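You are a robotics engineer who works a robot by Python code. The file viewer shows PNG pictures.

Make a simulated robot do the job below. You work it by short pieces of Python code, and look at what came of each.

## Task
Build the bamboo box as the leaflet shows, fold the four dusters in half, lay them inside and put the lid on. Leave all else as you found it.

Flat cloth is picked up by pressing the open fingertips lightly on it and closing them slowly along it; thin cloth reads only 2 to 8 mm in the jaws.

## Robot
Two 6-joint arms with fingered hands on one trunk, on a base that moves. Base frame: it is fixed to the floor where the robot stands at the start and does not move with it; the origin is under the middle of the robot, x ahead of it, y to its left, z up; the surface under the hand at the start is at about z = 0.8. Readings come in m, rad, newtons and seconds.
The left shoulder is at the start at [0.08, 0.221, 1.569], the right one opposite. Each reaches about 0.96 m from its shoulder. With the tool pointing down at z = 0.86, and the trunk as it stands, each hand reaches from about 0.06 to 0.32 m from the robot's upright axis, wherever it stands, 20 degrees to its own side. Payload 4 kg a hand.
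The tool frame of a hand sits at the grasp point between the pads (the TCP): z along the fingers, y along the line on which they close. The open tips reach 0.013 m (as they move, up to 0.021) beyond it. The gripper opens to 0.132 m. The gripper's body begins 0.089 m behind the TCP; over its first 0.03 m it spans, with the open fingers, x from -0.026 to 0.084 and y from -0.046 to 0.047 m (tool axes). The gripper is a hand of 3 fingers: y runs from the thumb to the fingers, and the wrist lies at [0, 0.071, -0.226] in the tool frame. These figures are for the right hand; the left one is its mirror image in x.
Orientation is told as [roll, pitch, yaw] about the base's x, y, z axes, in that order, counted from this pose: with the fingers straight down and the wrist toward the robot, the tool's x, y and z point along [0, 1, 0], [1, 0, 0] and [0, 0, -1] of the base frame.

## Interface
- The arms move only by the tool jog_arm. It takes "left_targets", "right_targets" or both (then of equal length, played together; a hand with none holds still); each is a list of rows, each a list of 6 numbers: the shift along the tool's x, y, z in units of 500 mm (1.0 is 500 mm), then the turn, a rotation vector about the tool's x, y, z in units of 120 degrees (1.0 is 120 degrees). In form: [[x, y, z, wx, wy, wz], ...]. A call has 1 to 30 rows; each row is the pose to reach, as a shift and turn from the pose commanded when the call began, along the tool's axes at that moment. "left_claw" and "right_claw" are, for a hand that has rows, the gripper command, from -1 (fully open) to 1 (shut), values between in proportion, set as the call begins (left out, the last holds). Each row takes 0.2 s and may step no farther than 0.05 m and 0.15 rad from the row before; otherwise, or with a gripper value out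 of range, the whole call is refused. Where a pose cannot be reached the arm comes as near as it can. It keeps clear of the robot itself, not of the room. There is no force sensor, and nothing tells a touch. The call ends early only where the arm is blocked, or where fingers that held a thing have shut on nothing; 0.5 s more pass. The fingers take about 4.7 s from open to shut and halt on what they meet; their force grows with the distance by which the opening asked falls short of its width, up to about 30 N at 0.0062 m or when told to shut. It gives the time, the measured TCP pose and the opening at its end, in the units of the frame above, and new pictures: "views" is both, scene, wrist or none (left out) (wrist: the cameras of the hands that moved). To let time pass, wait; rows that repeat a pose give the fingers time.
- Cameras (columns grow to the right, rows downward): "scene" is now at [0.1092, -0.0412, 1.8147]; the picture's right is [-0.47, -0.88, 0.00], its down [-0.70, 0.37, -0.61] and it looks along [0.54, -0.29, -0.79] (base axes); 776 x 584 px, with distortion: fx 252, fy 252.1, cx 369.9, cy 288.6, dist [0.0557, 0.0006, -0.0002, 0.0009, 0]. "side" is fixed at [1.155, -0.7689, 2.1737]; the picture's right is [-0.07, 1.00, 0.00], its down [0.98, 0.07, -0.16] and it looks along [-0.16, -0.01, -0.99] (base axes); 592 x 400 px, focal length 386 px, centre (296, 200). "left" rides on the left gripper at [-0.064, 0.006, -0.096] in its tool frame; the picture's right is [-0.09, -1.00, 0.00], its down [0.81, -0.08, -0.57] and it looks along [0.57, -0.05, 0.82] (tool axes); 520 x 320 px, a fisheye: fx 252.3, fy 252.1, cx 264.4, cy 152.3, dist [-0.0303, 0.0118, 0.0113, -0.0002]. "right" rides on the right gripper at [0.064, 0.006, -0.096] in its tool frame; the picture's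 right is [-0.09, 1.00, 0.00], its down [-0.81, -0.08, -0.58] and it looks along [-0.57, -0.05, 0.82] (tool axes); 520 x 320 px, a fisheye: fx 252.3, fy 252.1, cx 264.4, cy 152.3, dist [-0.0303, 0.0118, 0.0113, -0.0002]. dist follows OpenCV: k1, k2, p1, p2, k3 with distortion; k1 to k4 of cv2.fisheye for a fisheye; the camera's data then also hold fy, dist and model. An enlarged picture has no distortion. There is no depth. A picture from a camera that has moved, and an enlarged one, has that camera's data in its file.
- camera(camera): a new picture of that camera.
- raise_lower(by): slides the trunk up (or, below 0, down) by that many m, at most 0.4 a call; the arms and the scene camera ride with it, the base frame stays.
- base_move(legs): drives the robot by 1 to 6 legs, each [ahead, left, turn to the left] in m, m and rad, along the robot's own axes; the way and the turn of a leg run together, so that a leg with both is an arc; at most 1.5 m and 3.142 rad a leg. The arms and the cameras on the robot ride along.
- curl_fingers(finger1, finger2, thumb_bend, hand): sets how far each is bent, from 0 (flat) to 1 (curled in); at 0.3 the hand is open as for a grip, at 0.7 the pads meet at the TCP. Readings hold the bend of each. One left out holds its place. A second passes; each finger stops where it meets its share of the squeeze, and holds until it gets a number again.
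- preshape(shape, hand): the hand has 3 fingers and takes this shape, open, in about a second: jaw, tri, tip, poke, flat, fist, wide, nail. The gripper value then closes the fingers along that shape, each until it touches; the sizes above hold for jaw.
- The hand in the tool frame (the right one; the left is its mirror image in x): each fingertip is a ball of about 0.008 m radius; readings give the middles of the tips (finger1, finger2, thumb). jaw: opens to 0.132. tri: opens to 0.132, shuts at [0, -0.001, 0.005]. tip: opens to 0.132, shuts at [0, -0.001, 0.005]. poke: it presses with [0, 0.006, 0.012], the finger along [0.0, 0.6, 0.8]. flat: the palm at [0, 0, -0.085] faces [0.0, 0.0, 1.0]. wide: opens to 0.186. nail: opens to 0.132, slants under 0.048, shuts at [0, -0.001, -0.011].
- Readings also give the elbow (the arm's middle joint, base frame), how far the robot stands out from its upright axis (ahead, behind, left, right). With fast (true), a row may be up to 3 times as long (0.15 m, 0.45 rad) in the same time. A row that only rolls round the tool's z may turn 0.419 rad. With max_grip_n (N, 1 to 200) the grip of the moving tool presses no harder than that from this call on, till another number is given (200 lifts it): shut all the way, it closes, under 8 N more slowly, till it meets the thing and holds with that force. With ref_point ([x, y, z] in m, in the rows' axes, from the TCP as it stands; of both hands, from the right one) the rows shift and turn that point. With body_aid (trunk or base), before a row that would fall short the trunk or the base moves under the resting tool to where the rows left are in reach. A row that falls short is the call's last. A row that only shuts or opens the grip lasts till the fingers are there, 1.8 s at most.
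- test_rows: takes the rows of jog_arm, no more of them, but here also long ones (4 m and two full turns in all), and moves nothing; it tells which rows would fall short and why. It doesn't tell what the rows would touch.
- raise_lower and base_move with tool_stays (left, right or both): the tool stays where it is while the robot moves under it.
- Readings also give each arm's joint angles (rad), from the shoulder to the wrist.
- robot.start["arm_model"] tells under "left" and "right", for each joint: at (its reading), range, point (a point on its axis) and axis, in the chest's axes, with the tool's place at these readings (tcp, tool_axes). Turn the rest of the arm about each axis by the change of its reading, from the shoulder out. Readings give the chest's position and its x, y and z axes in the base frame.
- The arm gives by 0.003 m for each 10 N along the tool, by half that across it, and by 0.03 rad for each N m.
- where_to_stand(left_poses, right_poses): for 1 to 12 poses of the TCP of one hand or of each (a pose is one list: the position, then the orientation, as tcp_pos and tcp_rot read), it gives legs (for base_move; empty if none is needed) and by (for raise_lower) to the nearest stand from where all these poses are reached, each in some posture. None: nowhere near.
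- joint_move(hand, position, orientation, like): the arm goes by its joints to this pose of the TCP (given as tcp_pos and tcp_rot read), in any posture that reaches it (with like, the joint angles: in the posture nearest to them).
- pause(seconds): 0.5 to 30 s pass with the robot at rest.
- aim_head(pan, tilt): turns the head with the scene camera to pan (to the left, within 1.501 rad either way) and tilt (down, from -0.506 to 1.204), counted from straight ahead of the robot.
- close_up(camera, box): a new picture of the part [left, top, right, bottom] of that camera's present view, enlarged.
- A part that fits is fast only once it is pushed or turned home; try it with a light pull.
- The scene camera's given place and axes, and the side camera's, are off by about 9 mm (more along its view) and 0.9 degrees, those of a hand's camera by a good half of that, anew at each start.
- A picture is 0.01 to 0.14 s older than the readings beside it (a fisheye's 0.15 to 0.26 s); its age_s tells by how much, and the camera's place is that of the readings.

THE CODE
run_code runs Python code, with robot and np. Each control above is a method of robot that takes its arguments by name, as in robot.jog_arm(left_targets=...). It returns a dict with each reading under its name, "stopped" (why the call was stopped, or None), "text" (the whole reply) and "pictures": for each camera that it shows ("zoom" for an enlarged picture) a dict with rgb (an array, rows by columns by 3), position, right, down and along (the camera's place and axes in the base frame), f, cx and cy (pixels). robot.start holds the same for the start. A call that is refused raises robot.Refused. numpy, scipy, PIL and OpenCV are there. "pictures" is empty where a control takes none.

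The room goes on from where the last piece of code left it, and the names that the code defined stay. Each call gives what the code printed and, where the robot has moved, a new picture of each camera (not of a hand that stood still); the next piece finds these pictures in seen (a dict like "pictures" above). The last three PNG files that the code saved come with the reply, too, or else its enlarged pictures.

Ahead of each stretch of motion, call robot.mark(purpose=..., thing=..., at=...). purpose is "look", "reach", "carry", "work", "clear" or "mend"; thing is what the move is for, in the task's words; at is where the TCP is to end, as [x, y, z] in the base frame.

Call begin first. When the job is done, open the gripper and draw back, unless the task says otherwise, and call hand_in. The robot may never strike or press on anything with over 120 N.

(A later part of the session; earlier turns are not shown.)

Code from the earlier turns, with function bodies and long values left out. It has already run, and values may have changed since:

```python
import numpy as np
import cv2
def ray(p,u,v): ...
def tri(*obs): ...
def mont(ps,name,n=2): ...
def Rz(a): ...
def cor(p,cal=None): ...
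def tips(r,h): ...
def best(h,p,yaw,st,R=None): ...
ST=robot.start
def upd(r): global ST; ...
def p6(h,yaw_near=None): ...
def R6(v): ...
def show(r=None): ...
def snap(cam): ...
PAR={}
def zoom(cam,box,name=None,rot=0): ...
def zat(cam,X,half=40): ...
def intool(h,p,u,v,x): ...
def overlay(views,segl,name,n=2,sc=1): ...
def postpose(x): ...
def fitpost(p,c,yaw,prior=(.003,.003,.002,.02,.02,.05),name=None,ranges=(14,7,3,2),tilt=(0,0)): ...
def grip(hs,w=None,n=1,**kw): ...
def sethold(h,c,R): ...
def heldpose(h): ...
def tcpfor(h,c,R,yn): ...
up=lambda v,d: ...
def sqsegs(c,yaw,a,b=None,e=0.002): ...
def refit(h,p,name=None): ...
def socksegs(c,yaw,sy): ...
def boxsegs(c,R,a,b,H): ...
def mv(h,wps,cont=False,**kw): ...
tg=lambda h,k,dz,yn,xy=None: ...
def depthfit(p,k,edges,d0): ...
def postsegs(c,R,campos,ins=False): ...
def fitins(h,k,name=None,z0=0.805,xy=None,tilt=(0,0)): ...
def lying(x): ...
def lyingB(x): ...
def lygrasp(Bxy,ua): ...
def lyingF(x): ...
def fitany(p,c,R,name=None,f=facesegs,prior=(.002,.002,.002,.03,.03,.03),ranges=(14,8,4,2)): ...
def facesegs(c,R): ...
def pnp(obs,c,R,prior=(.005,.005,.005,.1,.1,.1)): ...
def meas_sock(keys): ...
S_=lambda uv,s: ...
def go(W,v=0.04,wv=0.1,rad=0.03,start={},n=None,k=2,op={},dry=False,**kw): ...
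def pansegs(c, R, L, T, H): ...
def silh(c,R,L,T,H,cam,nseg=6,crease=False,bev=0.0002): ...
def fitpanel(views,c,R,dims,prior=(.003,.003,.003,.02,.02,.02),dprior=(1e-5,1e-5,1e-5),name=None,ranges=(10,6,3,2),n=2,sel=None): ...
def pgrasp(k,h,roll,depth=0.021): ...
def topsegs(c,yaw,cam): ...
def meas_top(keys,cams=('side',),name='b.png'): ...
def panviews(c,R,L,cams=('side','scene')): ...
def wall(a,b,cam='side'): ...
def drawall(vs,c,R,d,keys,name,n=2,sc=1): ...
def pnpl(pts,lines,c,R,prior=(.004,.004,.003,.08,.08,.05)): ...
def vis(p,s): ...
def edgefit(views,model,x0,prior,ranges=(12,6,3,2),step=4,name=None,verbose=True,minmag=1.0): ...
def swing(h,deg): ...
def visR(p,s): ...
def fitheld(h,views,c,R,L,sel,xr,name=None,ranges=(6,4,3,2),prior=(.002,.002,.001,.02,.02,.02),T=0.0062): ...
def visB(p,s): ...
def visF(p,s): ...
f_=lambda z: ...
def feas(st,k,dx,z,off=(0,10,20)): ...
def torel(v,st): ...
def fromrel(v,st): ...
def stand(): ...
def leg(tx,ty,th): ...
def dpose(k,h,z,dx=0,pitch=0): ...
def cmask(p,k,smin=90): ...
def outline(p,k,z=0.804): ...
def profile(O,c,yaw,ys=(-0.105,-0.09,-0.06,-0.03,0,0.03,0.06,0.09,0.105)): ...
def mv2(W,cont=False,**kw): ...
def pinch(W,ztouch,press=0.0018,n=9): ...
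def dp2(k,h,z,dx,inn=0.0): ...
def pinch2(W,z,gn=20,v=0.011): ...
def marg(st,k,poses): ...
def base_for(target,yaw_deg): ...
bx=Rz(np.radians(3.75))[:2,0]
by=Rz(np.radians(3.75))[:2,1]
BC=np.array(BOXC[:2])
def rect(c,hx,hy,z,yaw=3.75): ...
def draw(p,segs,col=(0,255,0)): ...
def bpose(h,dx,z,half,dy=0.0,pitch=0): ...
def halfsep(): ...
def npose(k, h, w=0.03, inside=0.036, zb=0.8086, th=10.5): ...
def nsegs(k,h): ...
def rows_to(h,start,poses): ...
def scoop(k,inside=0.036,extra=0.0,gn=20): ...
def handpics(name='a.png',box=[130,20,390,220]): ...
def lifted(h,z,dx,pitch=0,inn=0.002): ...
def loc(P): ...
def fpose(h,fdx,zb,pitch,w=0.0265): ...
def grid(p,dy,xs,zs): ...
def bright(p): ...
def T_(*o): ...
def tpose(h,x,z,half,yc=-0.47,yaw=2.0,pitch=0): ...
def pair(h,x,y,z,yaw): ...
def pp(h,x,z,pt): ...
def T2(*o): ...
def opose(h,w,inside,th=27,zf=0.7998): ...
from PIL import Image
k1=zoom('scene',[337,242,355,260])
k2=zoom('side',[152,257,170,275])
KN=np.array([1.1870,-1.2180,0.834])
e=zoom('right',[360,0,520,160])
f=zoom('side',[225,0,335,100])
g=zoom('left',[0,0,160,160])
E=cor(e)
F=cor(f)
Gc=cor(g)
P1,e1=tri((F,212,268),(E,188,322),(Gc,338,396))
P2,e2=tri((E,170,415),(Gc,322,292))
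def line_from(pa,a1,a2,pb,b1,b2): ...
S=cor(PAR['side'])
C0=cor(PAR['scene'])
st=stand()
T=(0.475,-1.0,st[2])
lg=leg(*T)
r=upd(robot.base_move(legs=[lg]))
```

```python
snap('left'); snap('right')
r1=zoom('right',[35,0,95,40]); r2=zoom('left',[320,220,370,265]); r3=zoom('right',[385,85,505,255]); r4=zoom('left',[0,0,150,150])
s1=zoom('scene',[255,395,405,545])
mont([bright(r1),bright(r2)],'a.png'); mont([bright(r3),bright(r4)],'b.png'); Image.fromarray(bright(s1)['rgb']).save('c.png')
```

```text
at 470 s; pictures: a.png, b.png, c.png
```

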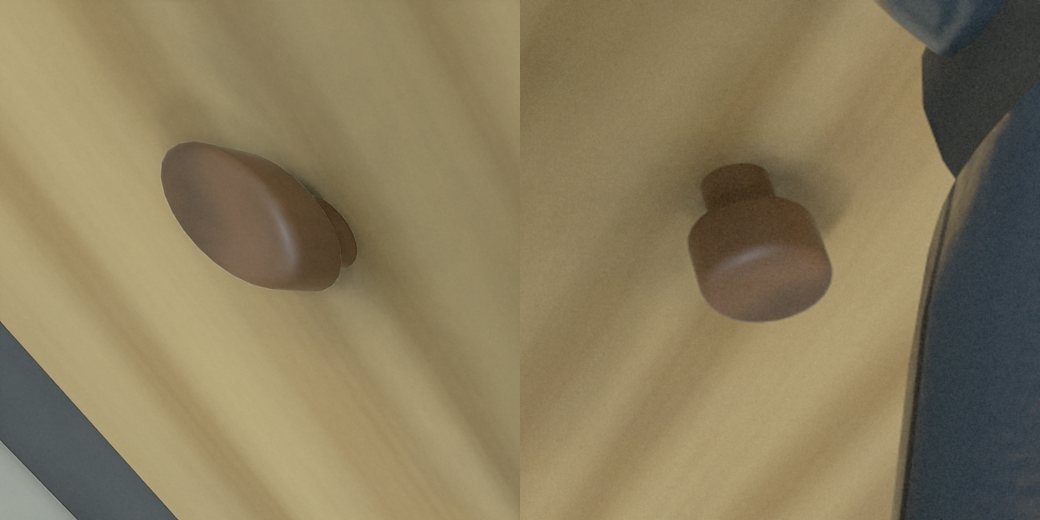

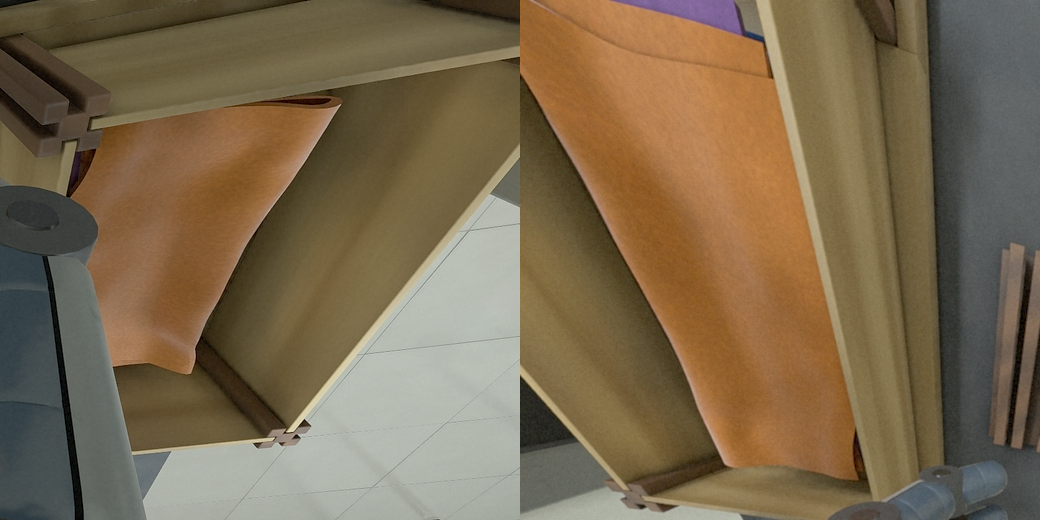

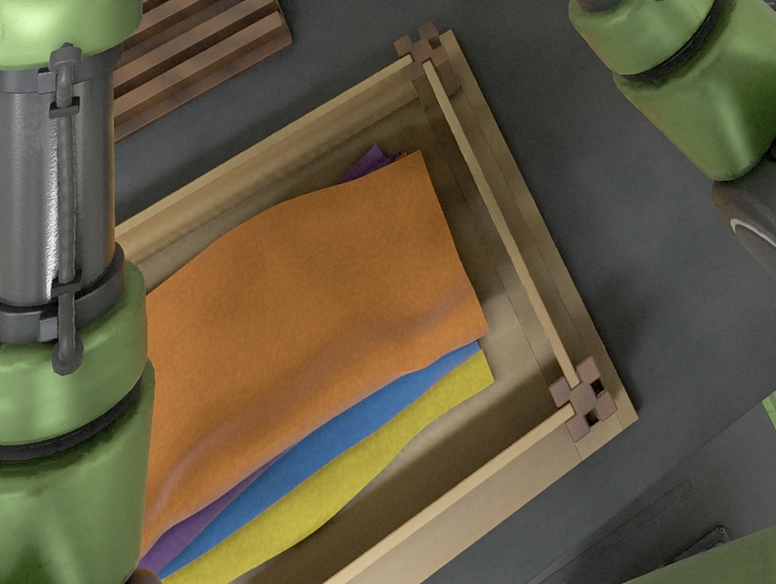

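```python
R3=cor(r3); R4=cor(r4)
for p,uvs in ((R3,[(335,108),(275,200),(240,250),(205,325),(193,368)]),(R4,[(20,110),(80,210),(150,340),(200,455)])):
    o=np.array(p['position'])
    for u,v in uvs:
        d_=ray(p,u,v); out=[]
        for dx in (-0.03,-0.04,-0.05):
            t=(dx-(o[:2]-BC)@bx)/(d_[:2]@bx); out.append(loc(o+t*d_)[1:].round(3))
        print((u,v),*out)
K1=cor(k1);K2=cor(k2)
print('knob top',tri((cor(r1),226,213),(cor(r2),250,286),(K2,276,183),(K1,381,259)))
print('knob top hands',tri((cor(r1),226,213),(cor(r2),250,286)))
def ring(c,r,z,n=24): 
    a_=np.linspace(0,2*np.pi,n+1); P=np.c_[c[0]+r*np.cos(a_),c[1]+r*np.sin(a_),np.full(n+1,z)]; return [(P[i],P[i+1]) for i in range(n)]
YL=150.0
W={'right':[np.r_[1.10,-1.17,0.99,0,0,160],np.r_[KN[:2],0.93,0,0,YL],np.r_[KN[:2],0.885,0,0,YL]]}
Q=go(W,v=0.04,dry=True,rad=0.05)
print([best('right',KN,y,stand())[0].round(2) for y in (145,150,155)])
```

```text
(335, 108) [-0.138  0.89 ] [-0.132  0.882] [-0.127  0.874]
(275, 200) [-0.076  0.885] [-0.068  0.876] [-0.06   0.868]
(240, 250) [-0.032  0.88 ] [-0.023  0.871] [-0.013  0.862]
(205, 325) [0.04  0.881] [0.052 0.873] [0.065 0.864]
(193, 368) [0.083 0.888] [0.097 0.879] [0.111 0.871]
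(20, 110) [0.066 0.885] [0.068 0.876] [0.07  0.868]
(80, 210) [0.034 0.882] [0.034 0.874] [0.035 0.865]
(150, 340) [-0.03   0.883] [-0.031  0.874] [-0.033  0.866]
(200, 455) [-0.115  0.893] [-0.12   0.885] [-0.125  0.876]
knob top (array([ 1.1873, -1.2185,  0.8381]), [0.0006469767779884001, 0.0003933886437921547, 0.00022420487951927383, 0.0008340237091395401])
knob top hands (array([ 1.1877, -1.2192,  0.8381]), [4.559769716974443e-05, 4.559769716984447e-05])
right 11 margins 0.23 0.24 0.25 0.27 0.30 0.34 0.39 0.45 0.52 0.56 0.57 q [-0.04  0.52  0.    1.05 -0.43 -1.01 -2.43]
every row is in reach
right fingertips at the last pose, as now bent (base frame): [[1.161, -1.217, 0.88], [1.173, -1.196, 0.88], [1.208, -1.23, 0.881]]
[np.float64(0.77), np.float64(0.67), np.float64(0.55)]
at 470 s; pictures: scene, side
```

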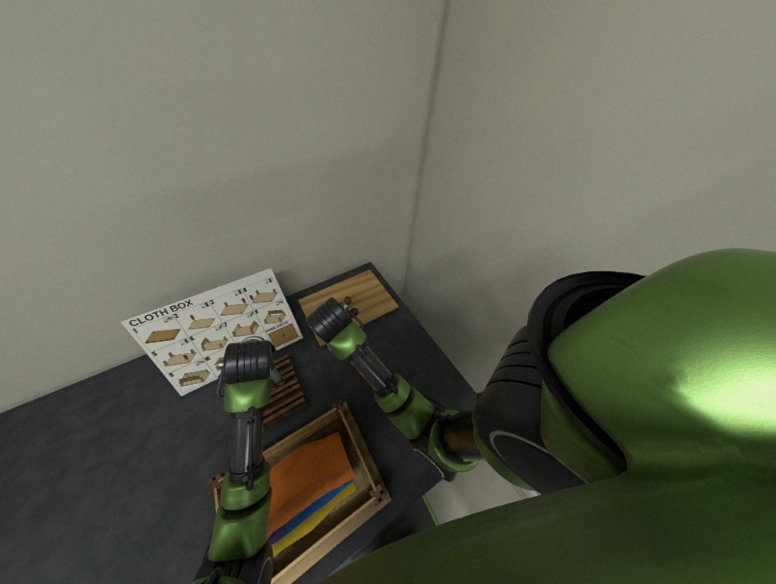

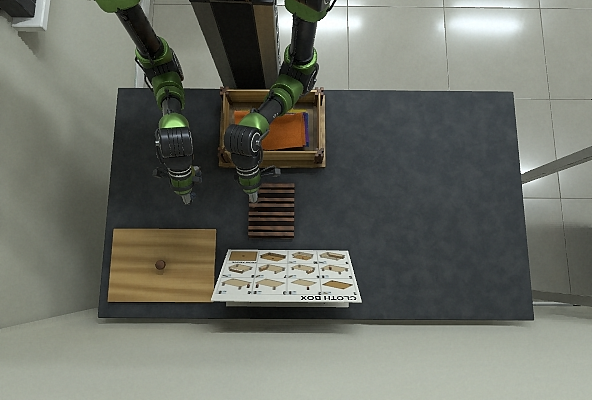

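```python
KN=np.array([1.1874,-1.2187,0.834]); YL=150.0
Rg=R6(np.r_[0,0,0,0,0,YL]); TG=np.r_[KN-0.0015*Rg[:,1],0,0,YL]
W={'right':[np.r_[1.10,-1.175,0.985,0,0,158],up(TG,0.085),TG]}
robot.mark(purpose='reach',thing='lid',at=[float(x) for x in TG[:3]])
mv2(W,v=0.032,rad=0.045,k=4,op={'right':0.055})
snap('right'); b=zoom('right',[170,60,350,220]); snap('side'); d=zoom('side',[120,225,210,300])
im=draw(b,ring(KN,0.0115,0.838)+ring(KN,0.0115,0.822)); Image.fromarray(im).save('a.png'); Image.fromarray(d['rgb']).save('b.png')
print(tips(ST,'right'))
```

```text
right 16 rows -> [  1.1893  -1.2199   0.833    0.1719   0.     150.1722] err mm [ 0.6 -0.5 -1. ] w 0.0548
[[ 1.1529 -1.213   0.8279]
 [ 1.1652 -1.1922  0.828 ]
 [ 1.2211 -1.2379  0.8291]]
at 474 s; pictures: scene, right, side, a.png, b.png
```

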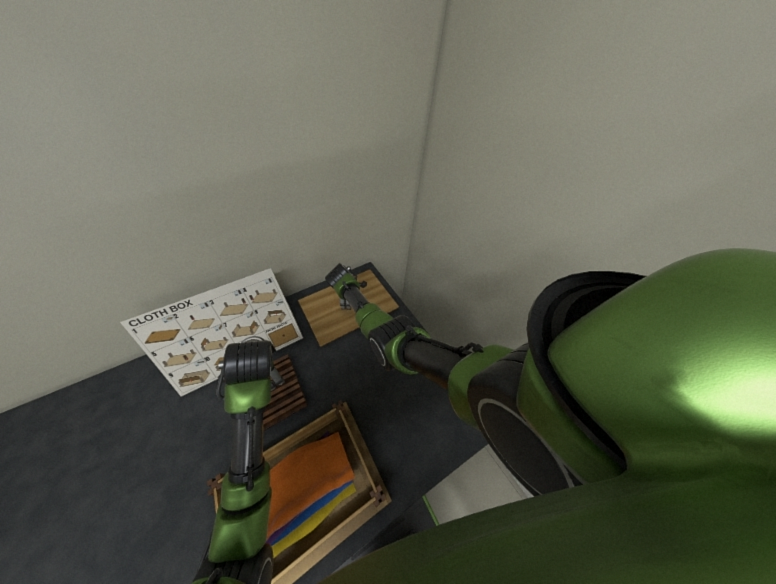

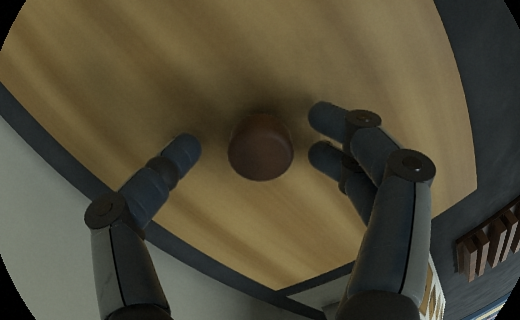

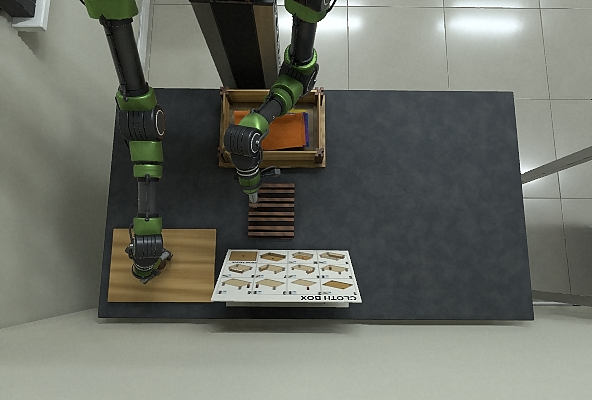

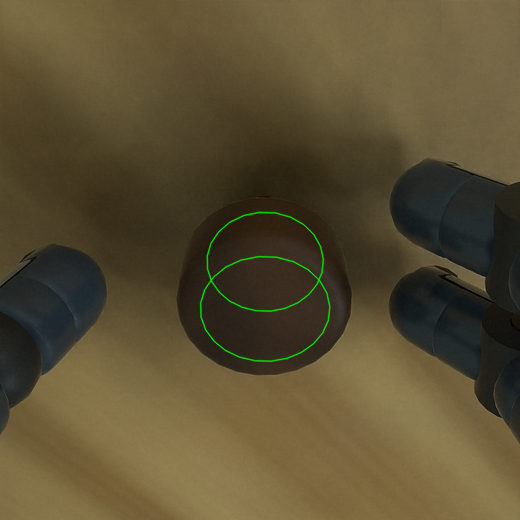

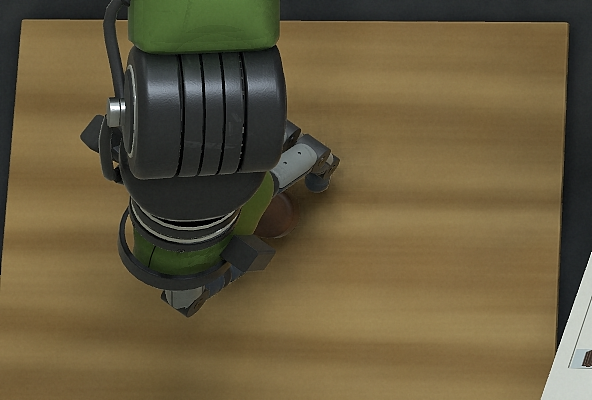

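```python
sg_=ring(KN,0.0135,0.839)+ring(KN,0.016,0.836)+ring(KN,0.016,0.824)+ring(KN,0.008,0.808)
Image.fromarray(np.hstack([draw(bright(b),sg_),draw(bright(r2),sg_)])).save('a.png')
# record the lid's outline in the hand camera while it lies flat (reference for tilt in the hand)
snap('right'); REF=PAR['right']; lidrect=rect(np.array([1.1872,-1.2182]),0.125,0.18,0.808,3.73)
Image.fromarray(cv2.resize(draw(bright(REF),lidrect),None,fx=2,fy=2,interpolation=cv2.INTER_CUBIC)).save('b.png')
```

```text
at 474 s; pictures: a.png, b.png
```

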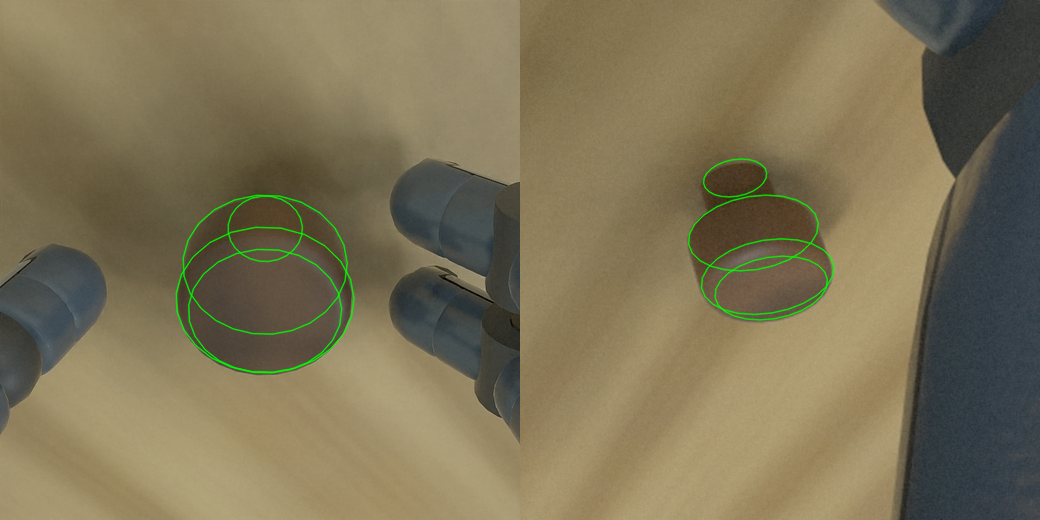

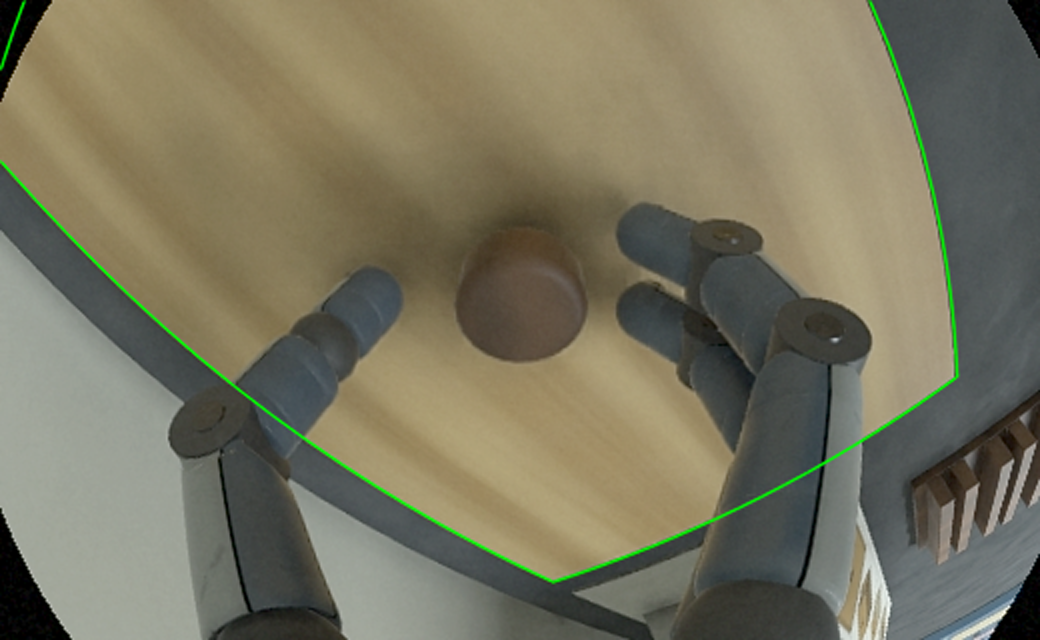

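```python
robot.mark(purpose='reach',thing='lid',at=[float(x) for x in TG[:3]])
grip(['right'],None,max_grip_n=28)
sethold('right',np.array([1.1873,-1.2184,0.808]),Rz(np.radians(3.73)))
P1=TG+np.array([-0.004,-0.004,0.045,0,0,0])
robot.mark(purpose='carry',thing='lid',at=[float(x) for x in P1[:3]])
mv2({'right':[up(TG,0.015),P1]},v=0.01,k=3,rad=0.01,cont=True)
snap('right'); snap('side'); snap('scene'); snap('left')
def lidsegs(c,Rm,hx=0.125,hy=0.18,dz=0):
    P=[c+Rm@np.array([a*hx,b*hy,dz]) for a,b in((1,1),(1,-1),(-1,-1),(-1,1))]
    return [(P[i],P[(i+1)%4]) for i in range(4)]
c_,R_=heldpose('right'); sgs=lidsegs(c_,R_)
Image.fromarray(cv2.resize(draw(bright(PAR['right']),sgs),None,fx=2,fy=2,interpolation=cv2.INTER_CUBIC)).save('a.png')
d=zat('side',c_,62); Image.fromarray(draw(d,sgs)).save('b.png')
c=zat('scene',c_,62); Image.fromarray(draw(c,sgs)).save('c.png')
```

```text
right w 0.0246 [  1.1887  -1.2199   0.8325   0.1719  -0.1719 150.1149] [[0.0119, 0.0199, 0.0046], [-0.013, 0.021, 0.0051], [-0.0001, -0.0192, 0.003]] None
right 8 rows -> [  1.1855  -1.2241   0.8787   0.1719  -0.1146 150.1149] err mm [ 0.8 -0.7 -0.3] w 0.0249
at 479 s; pictures: scene, right, side, a.png, b.png, c.png
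```

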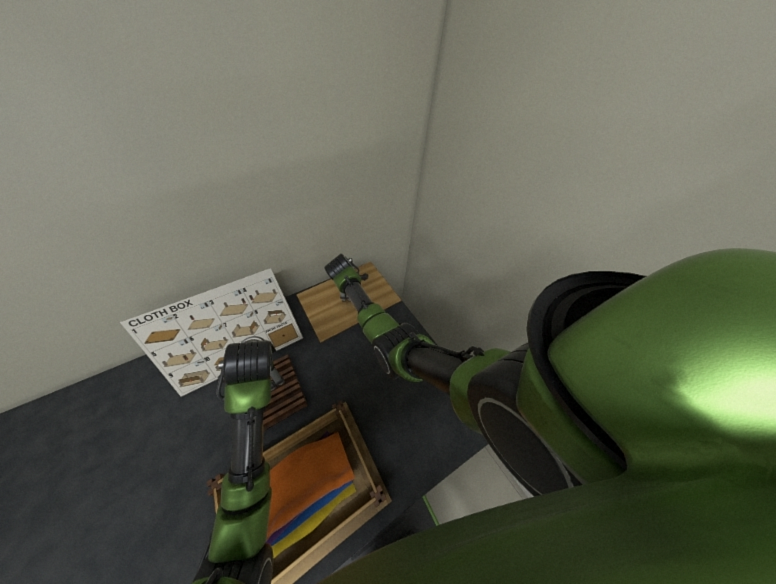

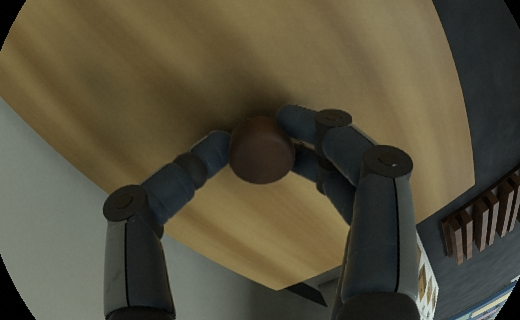

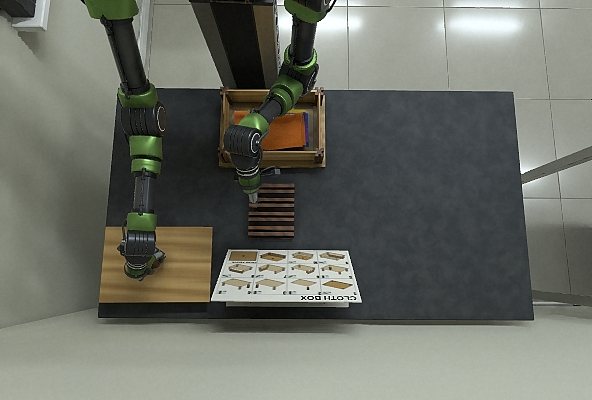

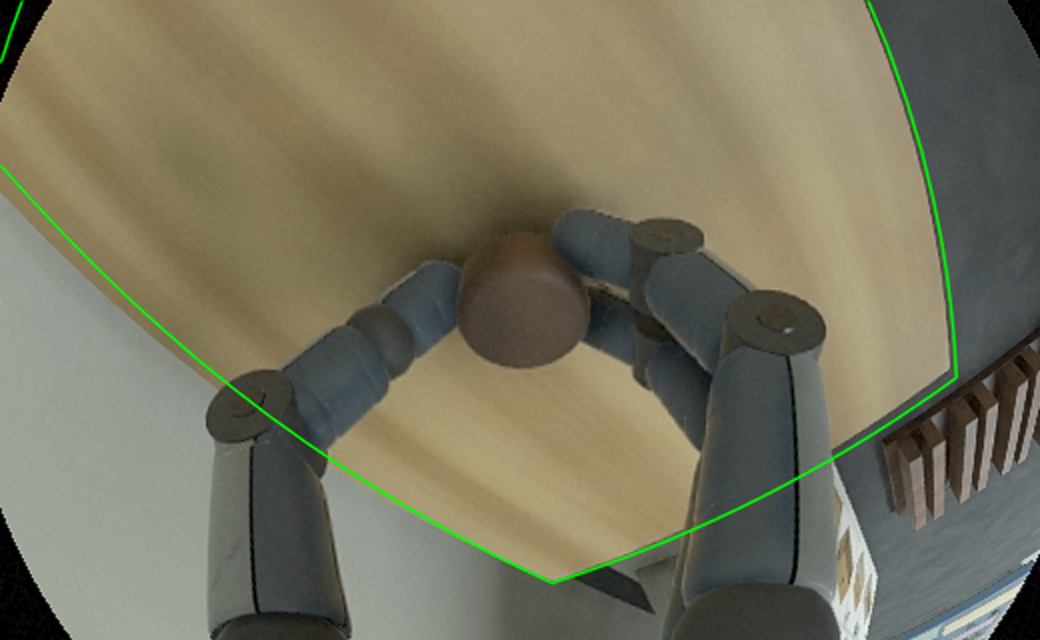

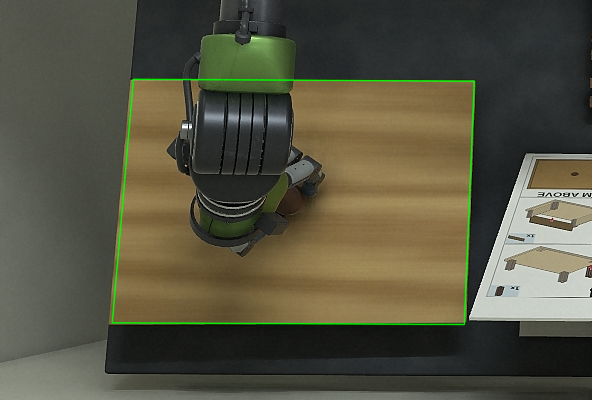

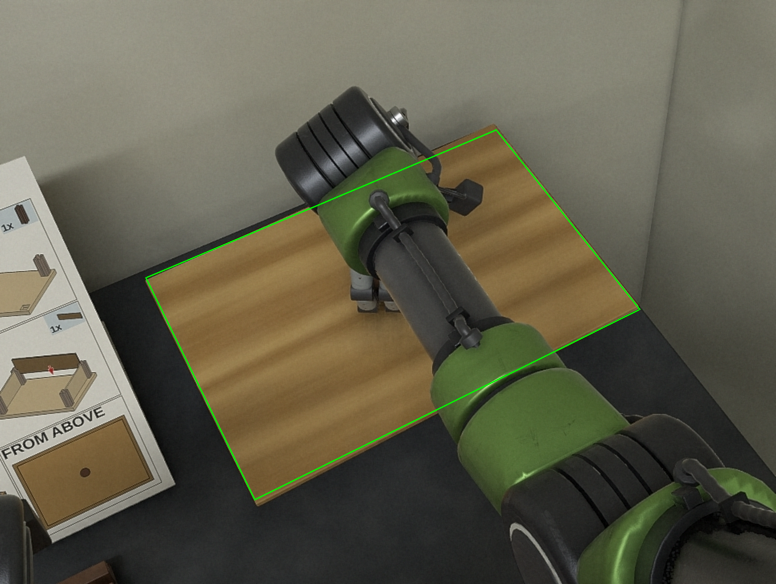

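```python
from scipy.spatial.transform import Rotation as Rot
from scipy.optimize import least_squares
def lidpose(x): return np.array(x[:3]),Rot.from_euler('xyz',x[3:],degrees=True).as_matrix()
def lidcorners(x):
    c,Rm=lidpose(x); return {k:c+Rm@np.array([a*0.125,b*0.18,0]) for k,(a,b) in dict(BL=(1,1),BR=(1,-1),FR=(-1,-1),FL=(-1,1)).items()}
x0=np.r_[c_,Rot.from_matrix(R_).as_euler('xyz',degrees=True)]
h1=zoom('right',[430,140,520,230]); h2=zoom('right',[232,240,322,320]); h3=zoom('right',[0,60,90,150]); h4=zoom('right',[410,0,500,90])
l5=zoom('left',[250,150,400,300])
def seg(A,B,t0,t1): return (A+(B-A)*t0,A+(B-A)*t1)
def model(x):
    K=lidcorners(x)
    return [[seg(K['FL'],K['FR'],0.01,0.3),seg(K['FL'],K['BL'],0.01,0.15)],
            [seg(K['BL'],K['BR'],0.01,0.25),seg(K['BL'],K['FL'],0.01,0.25)],
            [seg(K['BL'],K['BR'],0.55,0.8)],
            [seg(K['FL'],K['FR'],0.3,0.6)],
            [seg(K['FL'],K['BL'],0.05,0.95),seg(K['BL'],K['BR'],0.05,0.95),seg(K['FR'],K['BR'],0.05,0.95),seg(K['FL'],K['FR'],0.05,0.45)],
            [seg(K['FL'],K['BL'],0.05,0.95),seg(K['BL'],K['BR'],0.05,0.4),seg(K['FR'],K['BR'],0.1,0.9),seg(K['BL'],K['BR'],0.85,0.98)]]
views=[h1,h2,h3,h4,d,c]
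xl=edgefit(views,model,x0,[0.003,0.003,0.003,3,3,2],ranges=(30,16,8,4,3))
print(x0.round(4),xl.round(4))
sgs=lidsegs(*lidpose(xl))
Image.fromarray(np.vstack([np.hstack([draw(h1,sgs),draw(h2,sgs)]),np.hstack([draw(h3,sgs),draw(h4,sgs)])])).save('a.png')
Image.fromarray(draw(c,sgs)).save('b.png'); Image.fromarray(draw(bright(l5),sgs)).save('c.png')
```

```text
edgefit n 160 med |r| px 0.30 inl 0.94
[ 1.1841 -1.2226  0.8542 -0.0317 -0.0477  3.73  ] [ 1.1845 -1.2218  0.8553 -1.5129 -1.3123  4.0236]
at 479 s; pictures: a.png, b.png, c.png
```

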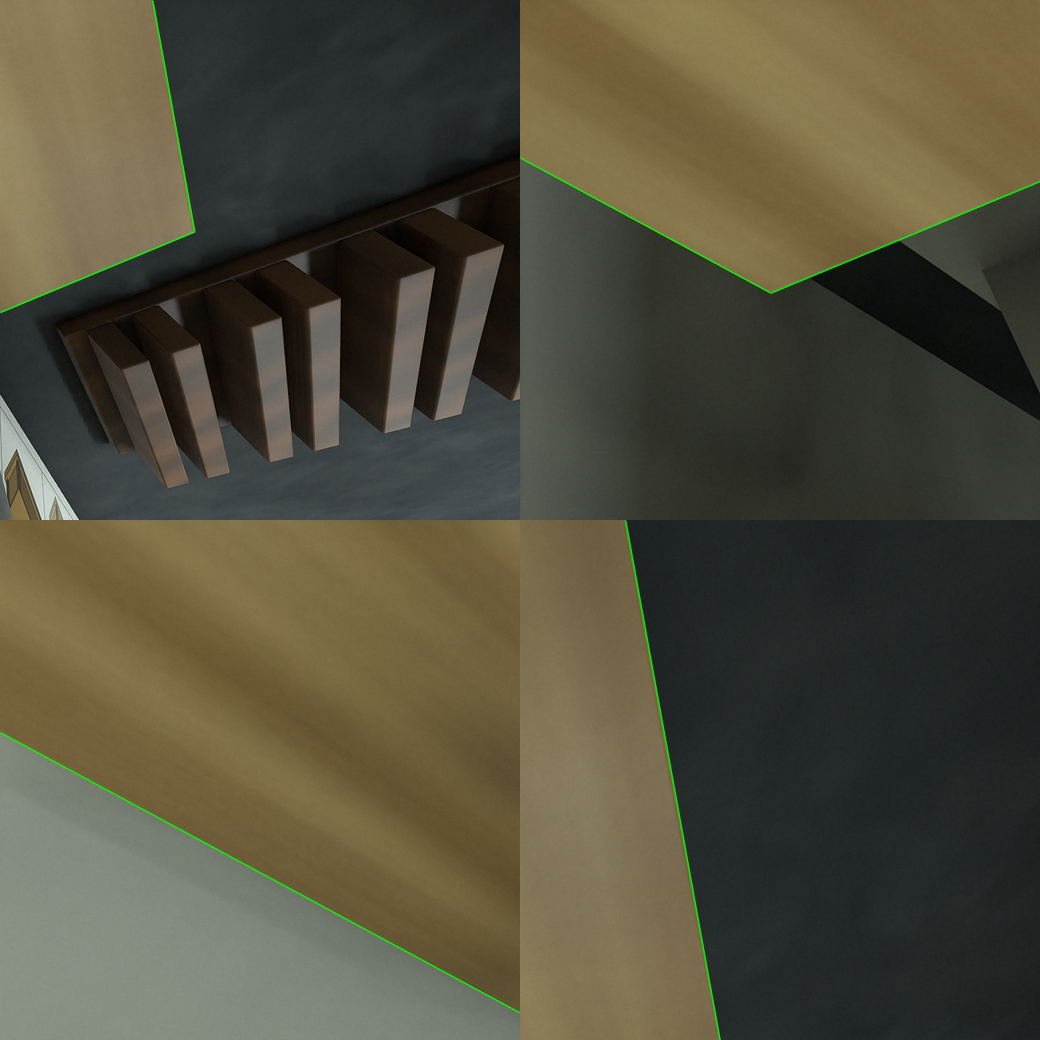

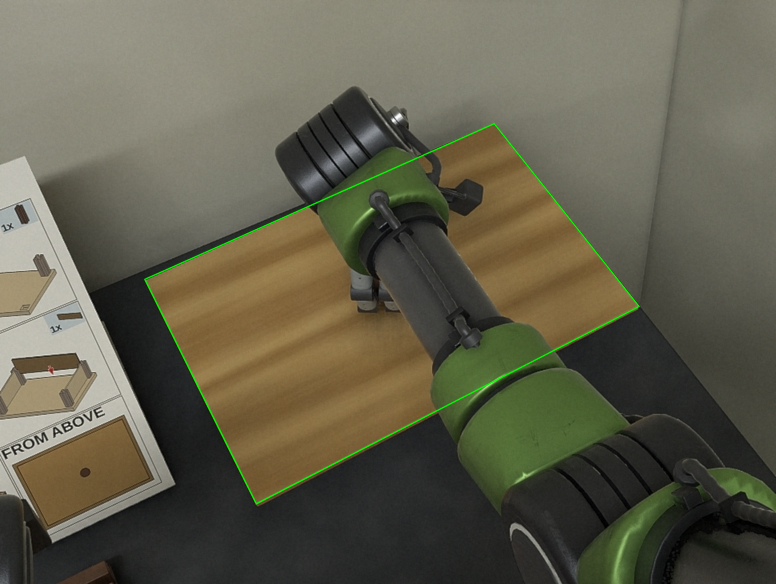

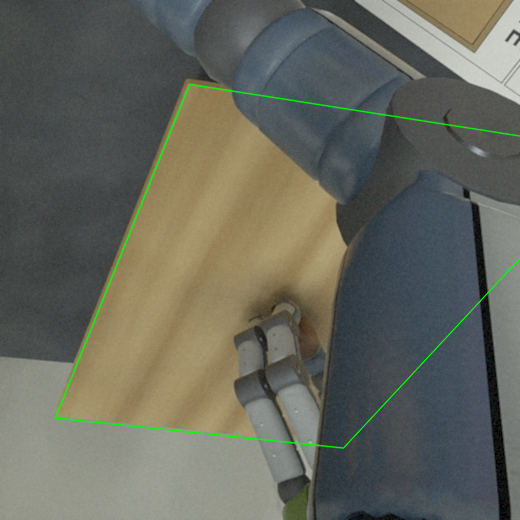

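```python
sethold('right',*lidpose(xl))
RL=Rz(np.radians(3.75))
w1=tcpfor('right',[1.15,-1.232,0.945],RL,150); w2=tcpfor('right',[1.08,-1.235,0.972],RL,150); w3=tcpfor('right',[0.99,-1.235,0.972],RL,150)
print(w3)
robot.mark(purpose='carry',thing='lid',at=[float(x) for x in tcpfor('right',np.r_[BC,0.972],RL,150)[:3]])
mv2({'right':[w1,w2,w3]},v=0.025,k=4,rad=0.05,cont=True)
c_,R_=heldpose('right'); print(c_,Rot.from_matrix(R_).as_euler('xyz',degrees=True))
# check that the lid has not shifted before driving
h1=zoom('right',[430,140,520,230]); h2=zoom('right',[232,240,322,320]); h3=zoom('right',[0,60,90,150]); h4=zoom('right',[410,0,500,90])
x0=np.r_[c_,Rot.from_matrix(R_).as_euler('xyz',degrees=True)]
xl=edgefit([h1,h2,h3,h4],model,x0,[0.0005,0.0005,0.0005,2,2,1],ranges=(16,8,4,3)); print(xl.round(4))
if abs(xl[3:5]).max()<2.0 and ST['right_gripper_width']>0.02:
    st=stand(); T=(st[0]+BC[0]-c_[0],st[1]+BC[1]-c_[1],st[2]); lg=leg(*T); print(lg)
    r=upd(robot.base_move(legs=[lg])); print(r['stopped'],stand()); show()
    print(loc(heldpose('right')[0]))
for cam in ('scene','side','left','right'): snap(cam)
```

```text
[  0.9916  -1.2379   0.9953  -0.3521  -2.0475 149.8686]
right 14 rows -> [  0.9924  -1.2383   0.9957  -0.1719  -2.1772 149.8285] err mm [ 0.8 -0.4  0.4] w 0.0249
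[ 0.9907 -1.2354  0.9724] [-0.0772  0.2081  3.7164]
edgefit n 64 med |r| px 0.16 inl 0.98
[ 0.9909 -1.2355  0.9725  0.0335  0.2532  3.5706]
[-0.30836875899956273, 0.3667819603116366, 0.0]
None (0.1599, -0.6382, np.float64(0.022302993260611345), 1.4502)
t 485.9 stopped None
left [ 0.611  -0.5404  1.0132] [  -0.11    0.17 -170.51] w 0.0323 q [-0.443, -0.014, 0.0, 2.192, -0.367, -1.566, -2.67]
right [ 0.6756 -0.8766  0.9953] [ -0.23  -2.12 149.83] w 0.0249 q [-0.007, 0.073, 0.0, 2.044, -0.328, -1.532, -2.67]
[-0.0003  0.0018  0.972 ]
at 486 s; pictures: scene, right, left, side, 1393_zoom.png, 1394_zoom.png, 1395_zoom.png
```

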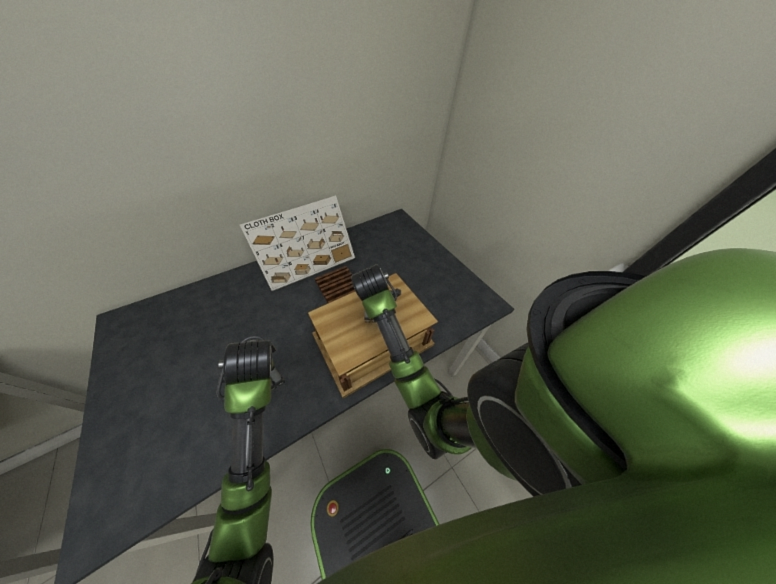

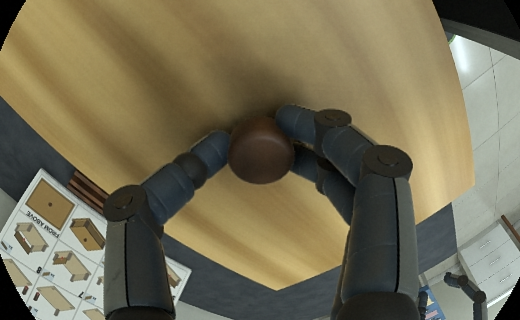

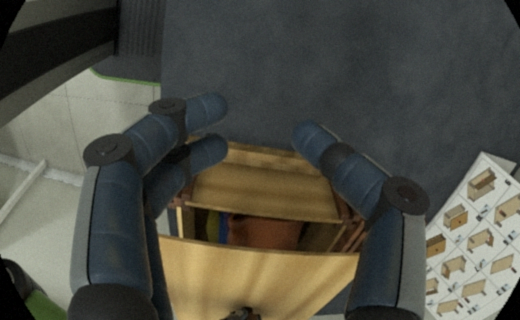

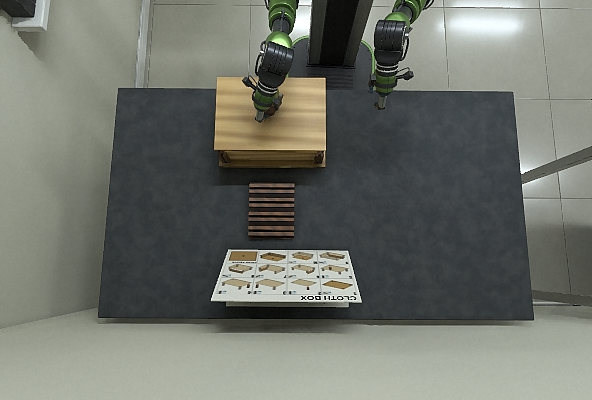

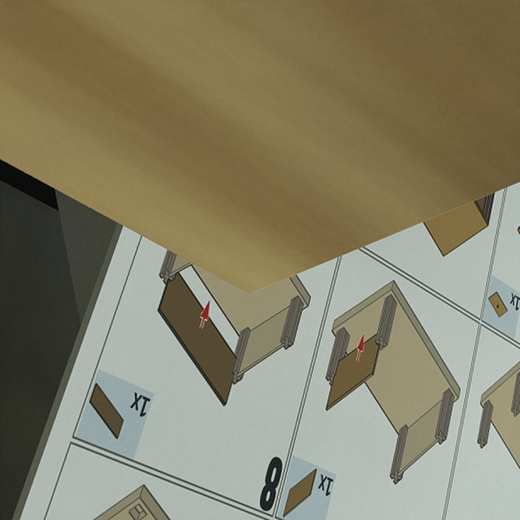

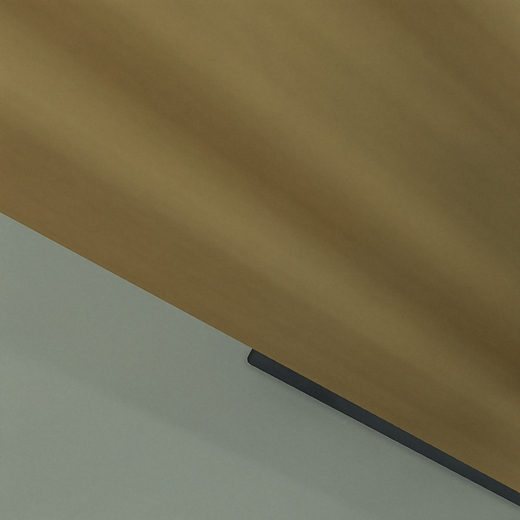

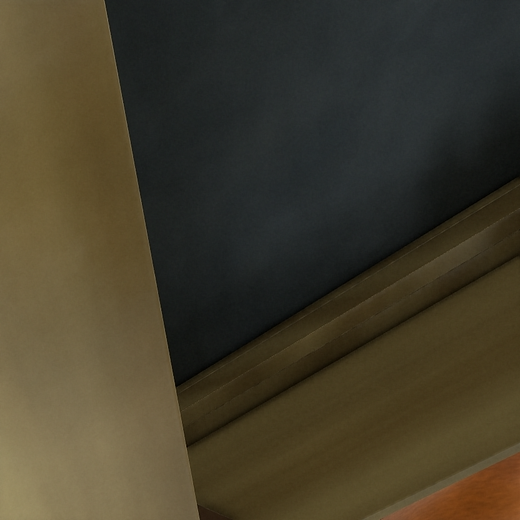

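```python
c_,R_=heldpose('right'); x0=np.r_[c_,Rot.from_matrix(R_).as_euler('xyz',degrees=True)]
def postsegs(c,yaw,z=0.908):
    Rm=Rz(np.radians(yaw))[:2,:2]; s=[]
    for a_ in (1,-1):
        for b_ in (1,-1): s+=rect(np.array(c)+Rm@np.array([a_*0.11,b_*0.165]),0.015,0.015,z,yaw)
    return s
def both(p,x,bc=BC,yaw=3.75):
    q=dict(p); q['rgb']=draw(bright(p),lidsegs(*lidpose(x))); return draw(q,postsegs(bc,yaw),(0,255,255))
d=zat('side',np.r_[BC,0.93],62); c=zat('scene',np.r_[BC,0.92],70); l5=zoom('left',[150,130,380,300])
Image.fromarray(both(d,x0)).save('a.png'); Image.fromarray(both(c,x0)).save('b.png'); Image.fromarray(both(l5,x0)).save('c.png')
print(x0)
```

```text
[ 0.6739 -0.8737  0.972  -0.0616  0.1286  3.7143]
at 486 s; pictures: a.png, b.png, c.png
```

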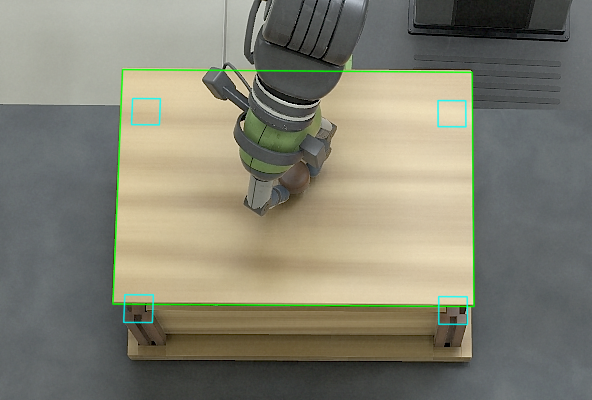

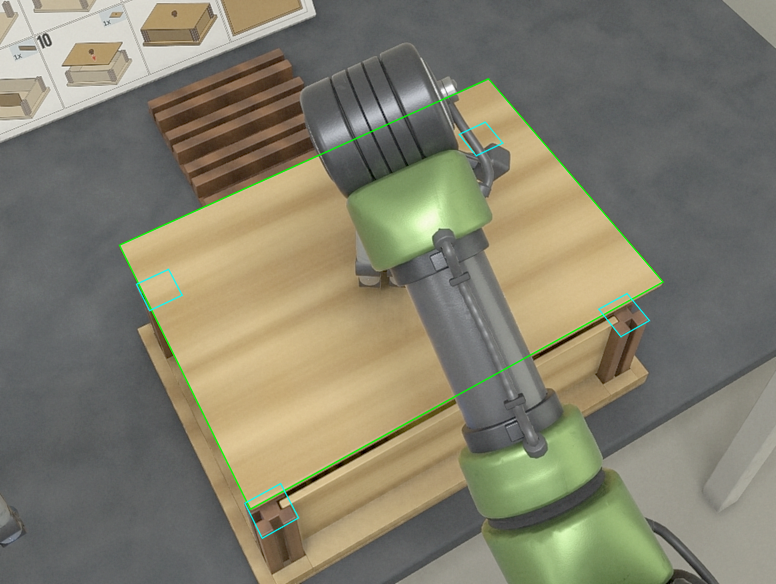

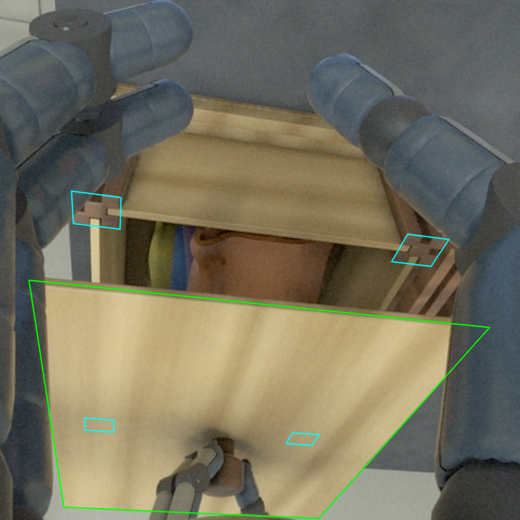

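```python
def corner(a_,b_,z): return np.r_[BC+a_*0.115*bx+b_*0.17*by,z]
def sq(im,n=400):
    H,W_=im.shape[:2]; m=min(H,W_); im=im[(H-m)//2:(H-m)//2+m,(W_-m)//2:(W_-m)//2+m]; return cv2.resize(im,(n,n),interpolation=cv2.INTER_CUBIC)
def four(z,x,name,ov=True):
    V=[zat('side',corner(1,-1,z),13),zat('side',corner(1,1,z),13),zat('scene',corner(-1,1,z),13),zat('scene',corner(-1,-1,z),13)]
    I=[sq(both(p,x) if ov else bright(p)['rgb'],500) for p in V]
    Image.fromarray(np.vstack([np.hstack(I[:2]),np.hstack(I[2:])])).save(name); return V
V=four(0.93,x0,'a.png')
```

```text
at 486 s; pictures: a.png
```

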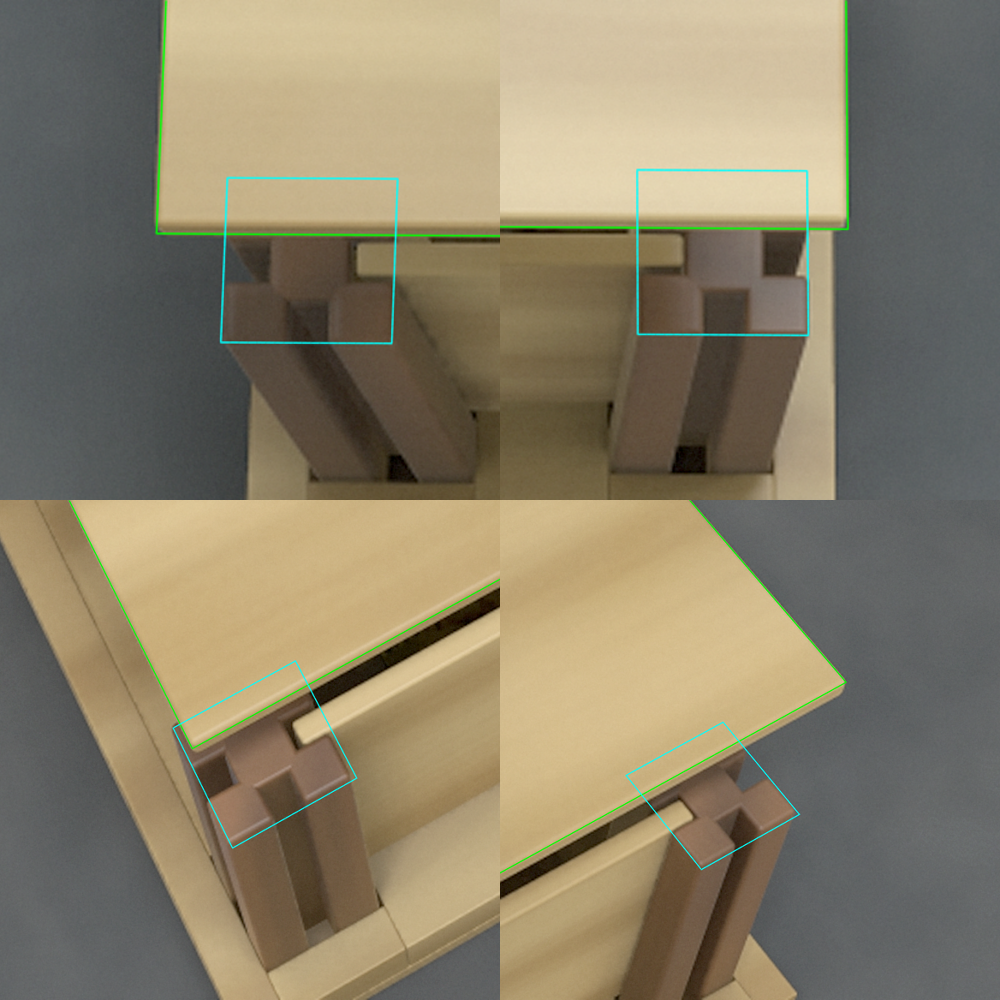

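```python
cur=p6('right',150)
w1=tcpfor('right',np.r_[BC,0.945],RL,150); w2=tcpfor('right',np.r_[BC,0.9215],RL,150)
robot.mark(purpose='carry',thing='lid',at=[float(x) for x in tcpfor('right',np.r_[BC,0.912],RL,150)[:3]])
mv2({'right':[w1,w2]},v=0.012,k=3,rad=0.02)
for cam in ('scene','side','left','right'): snap(cam)
c_,R_=heldpose('right'); x0=np.r_[c_,Rot.from_matrix(R_).as_euler('xyz',degrees=True)]; print(x0,loc(c_))
V=four(0.91,x0,'a.png')
l5=zoom('left',[160,150,370,290]); Image.fromarray(bright(l5)['rgb']).save('b.png')
```

```text
right 8 rows -> [  0.6759  -0.8793   0.9441  -0.1719  -2.1772 149.7712] err mm [-0.1 -0.9 -0.7] w 0.0246
[ 0.6742 -0.8764  0.9208 -0.0772  0.2081  3.6591] [-0.0002 -0.0009  0.9208]
at 488 s; pictures: scene, right, side, a.png, b.png
```

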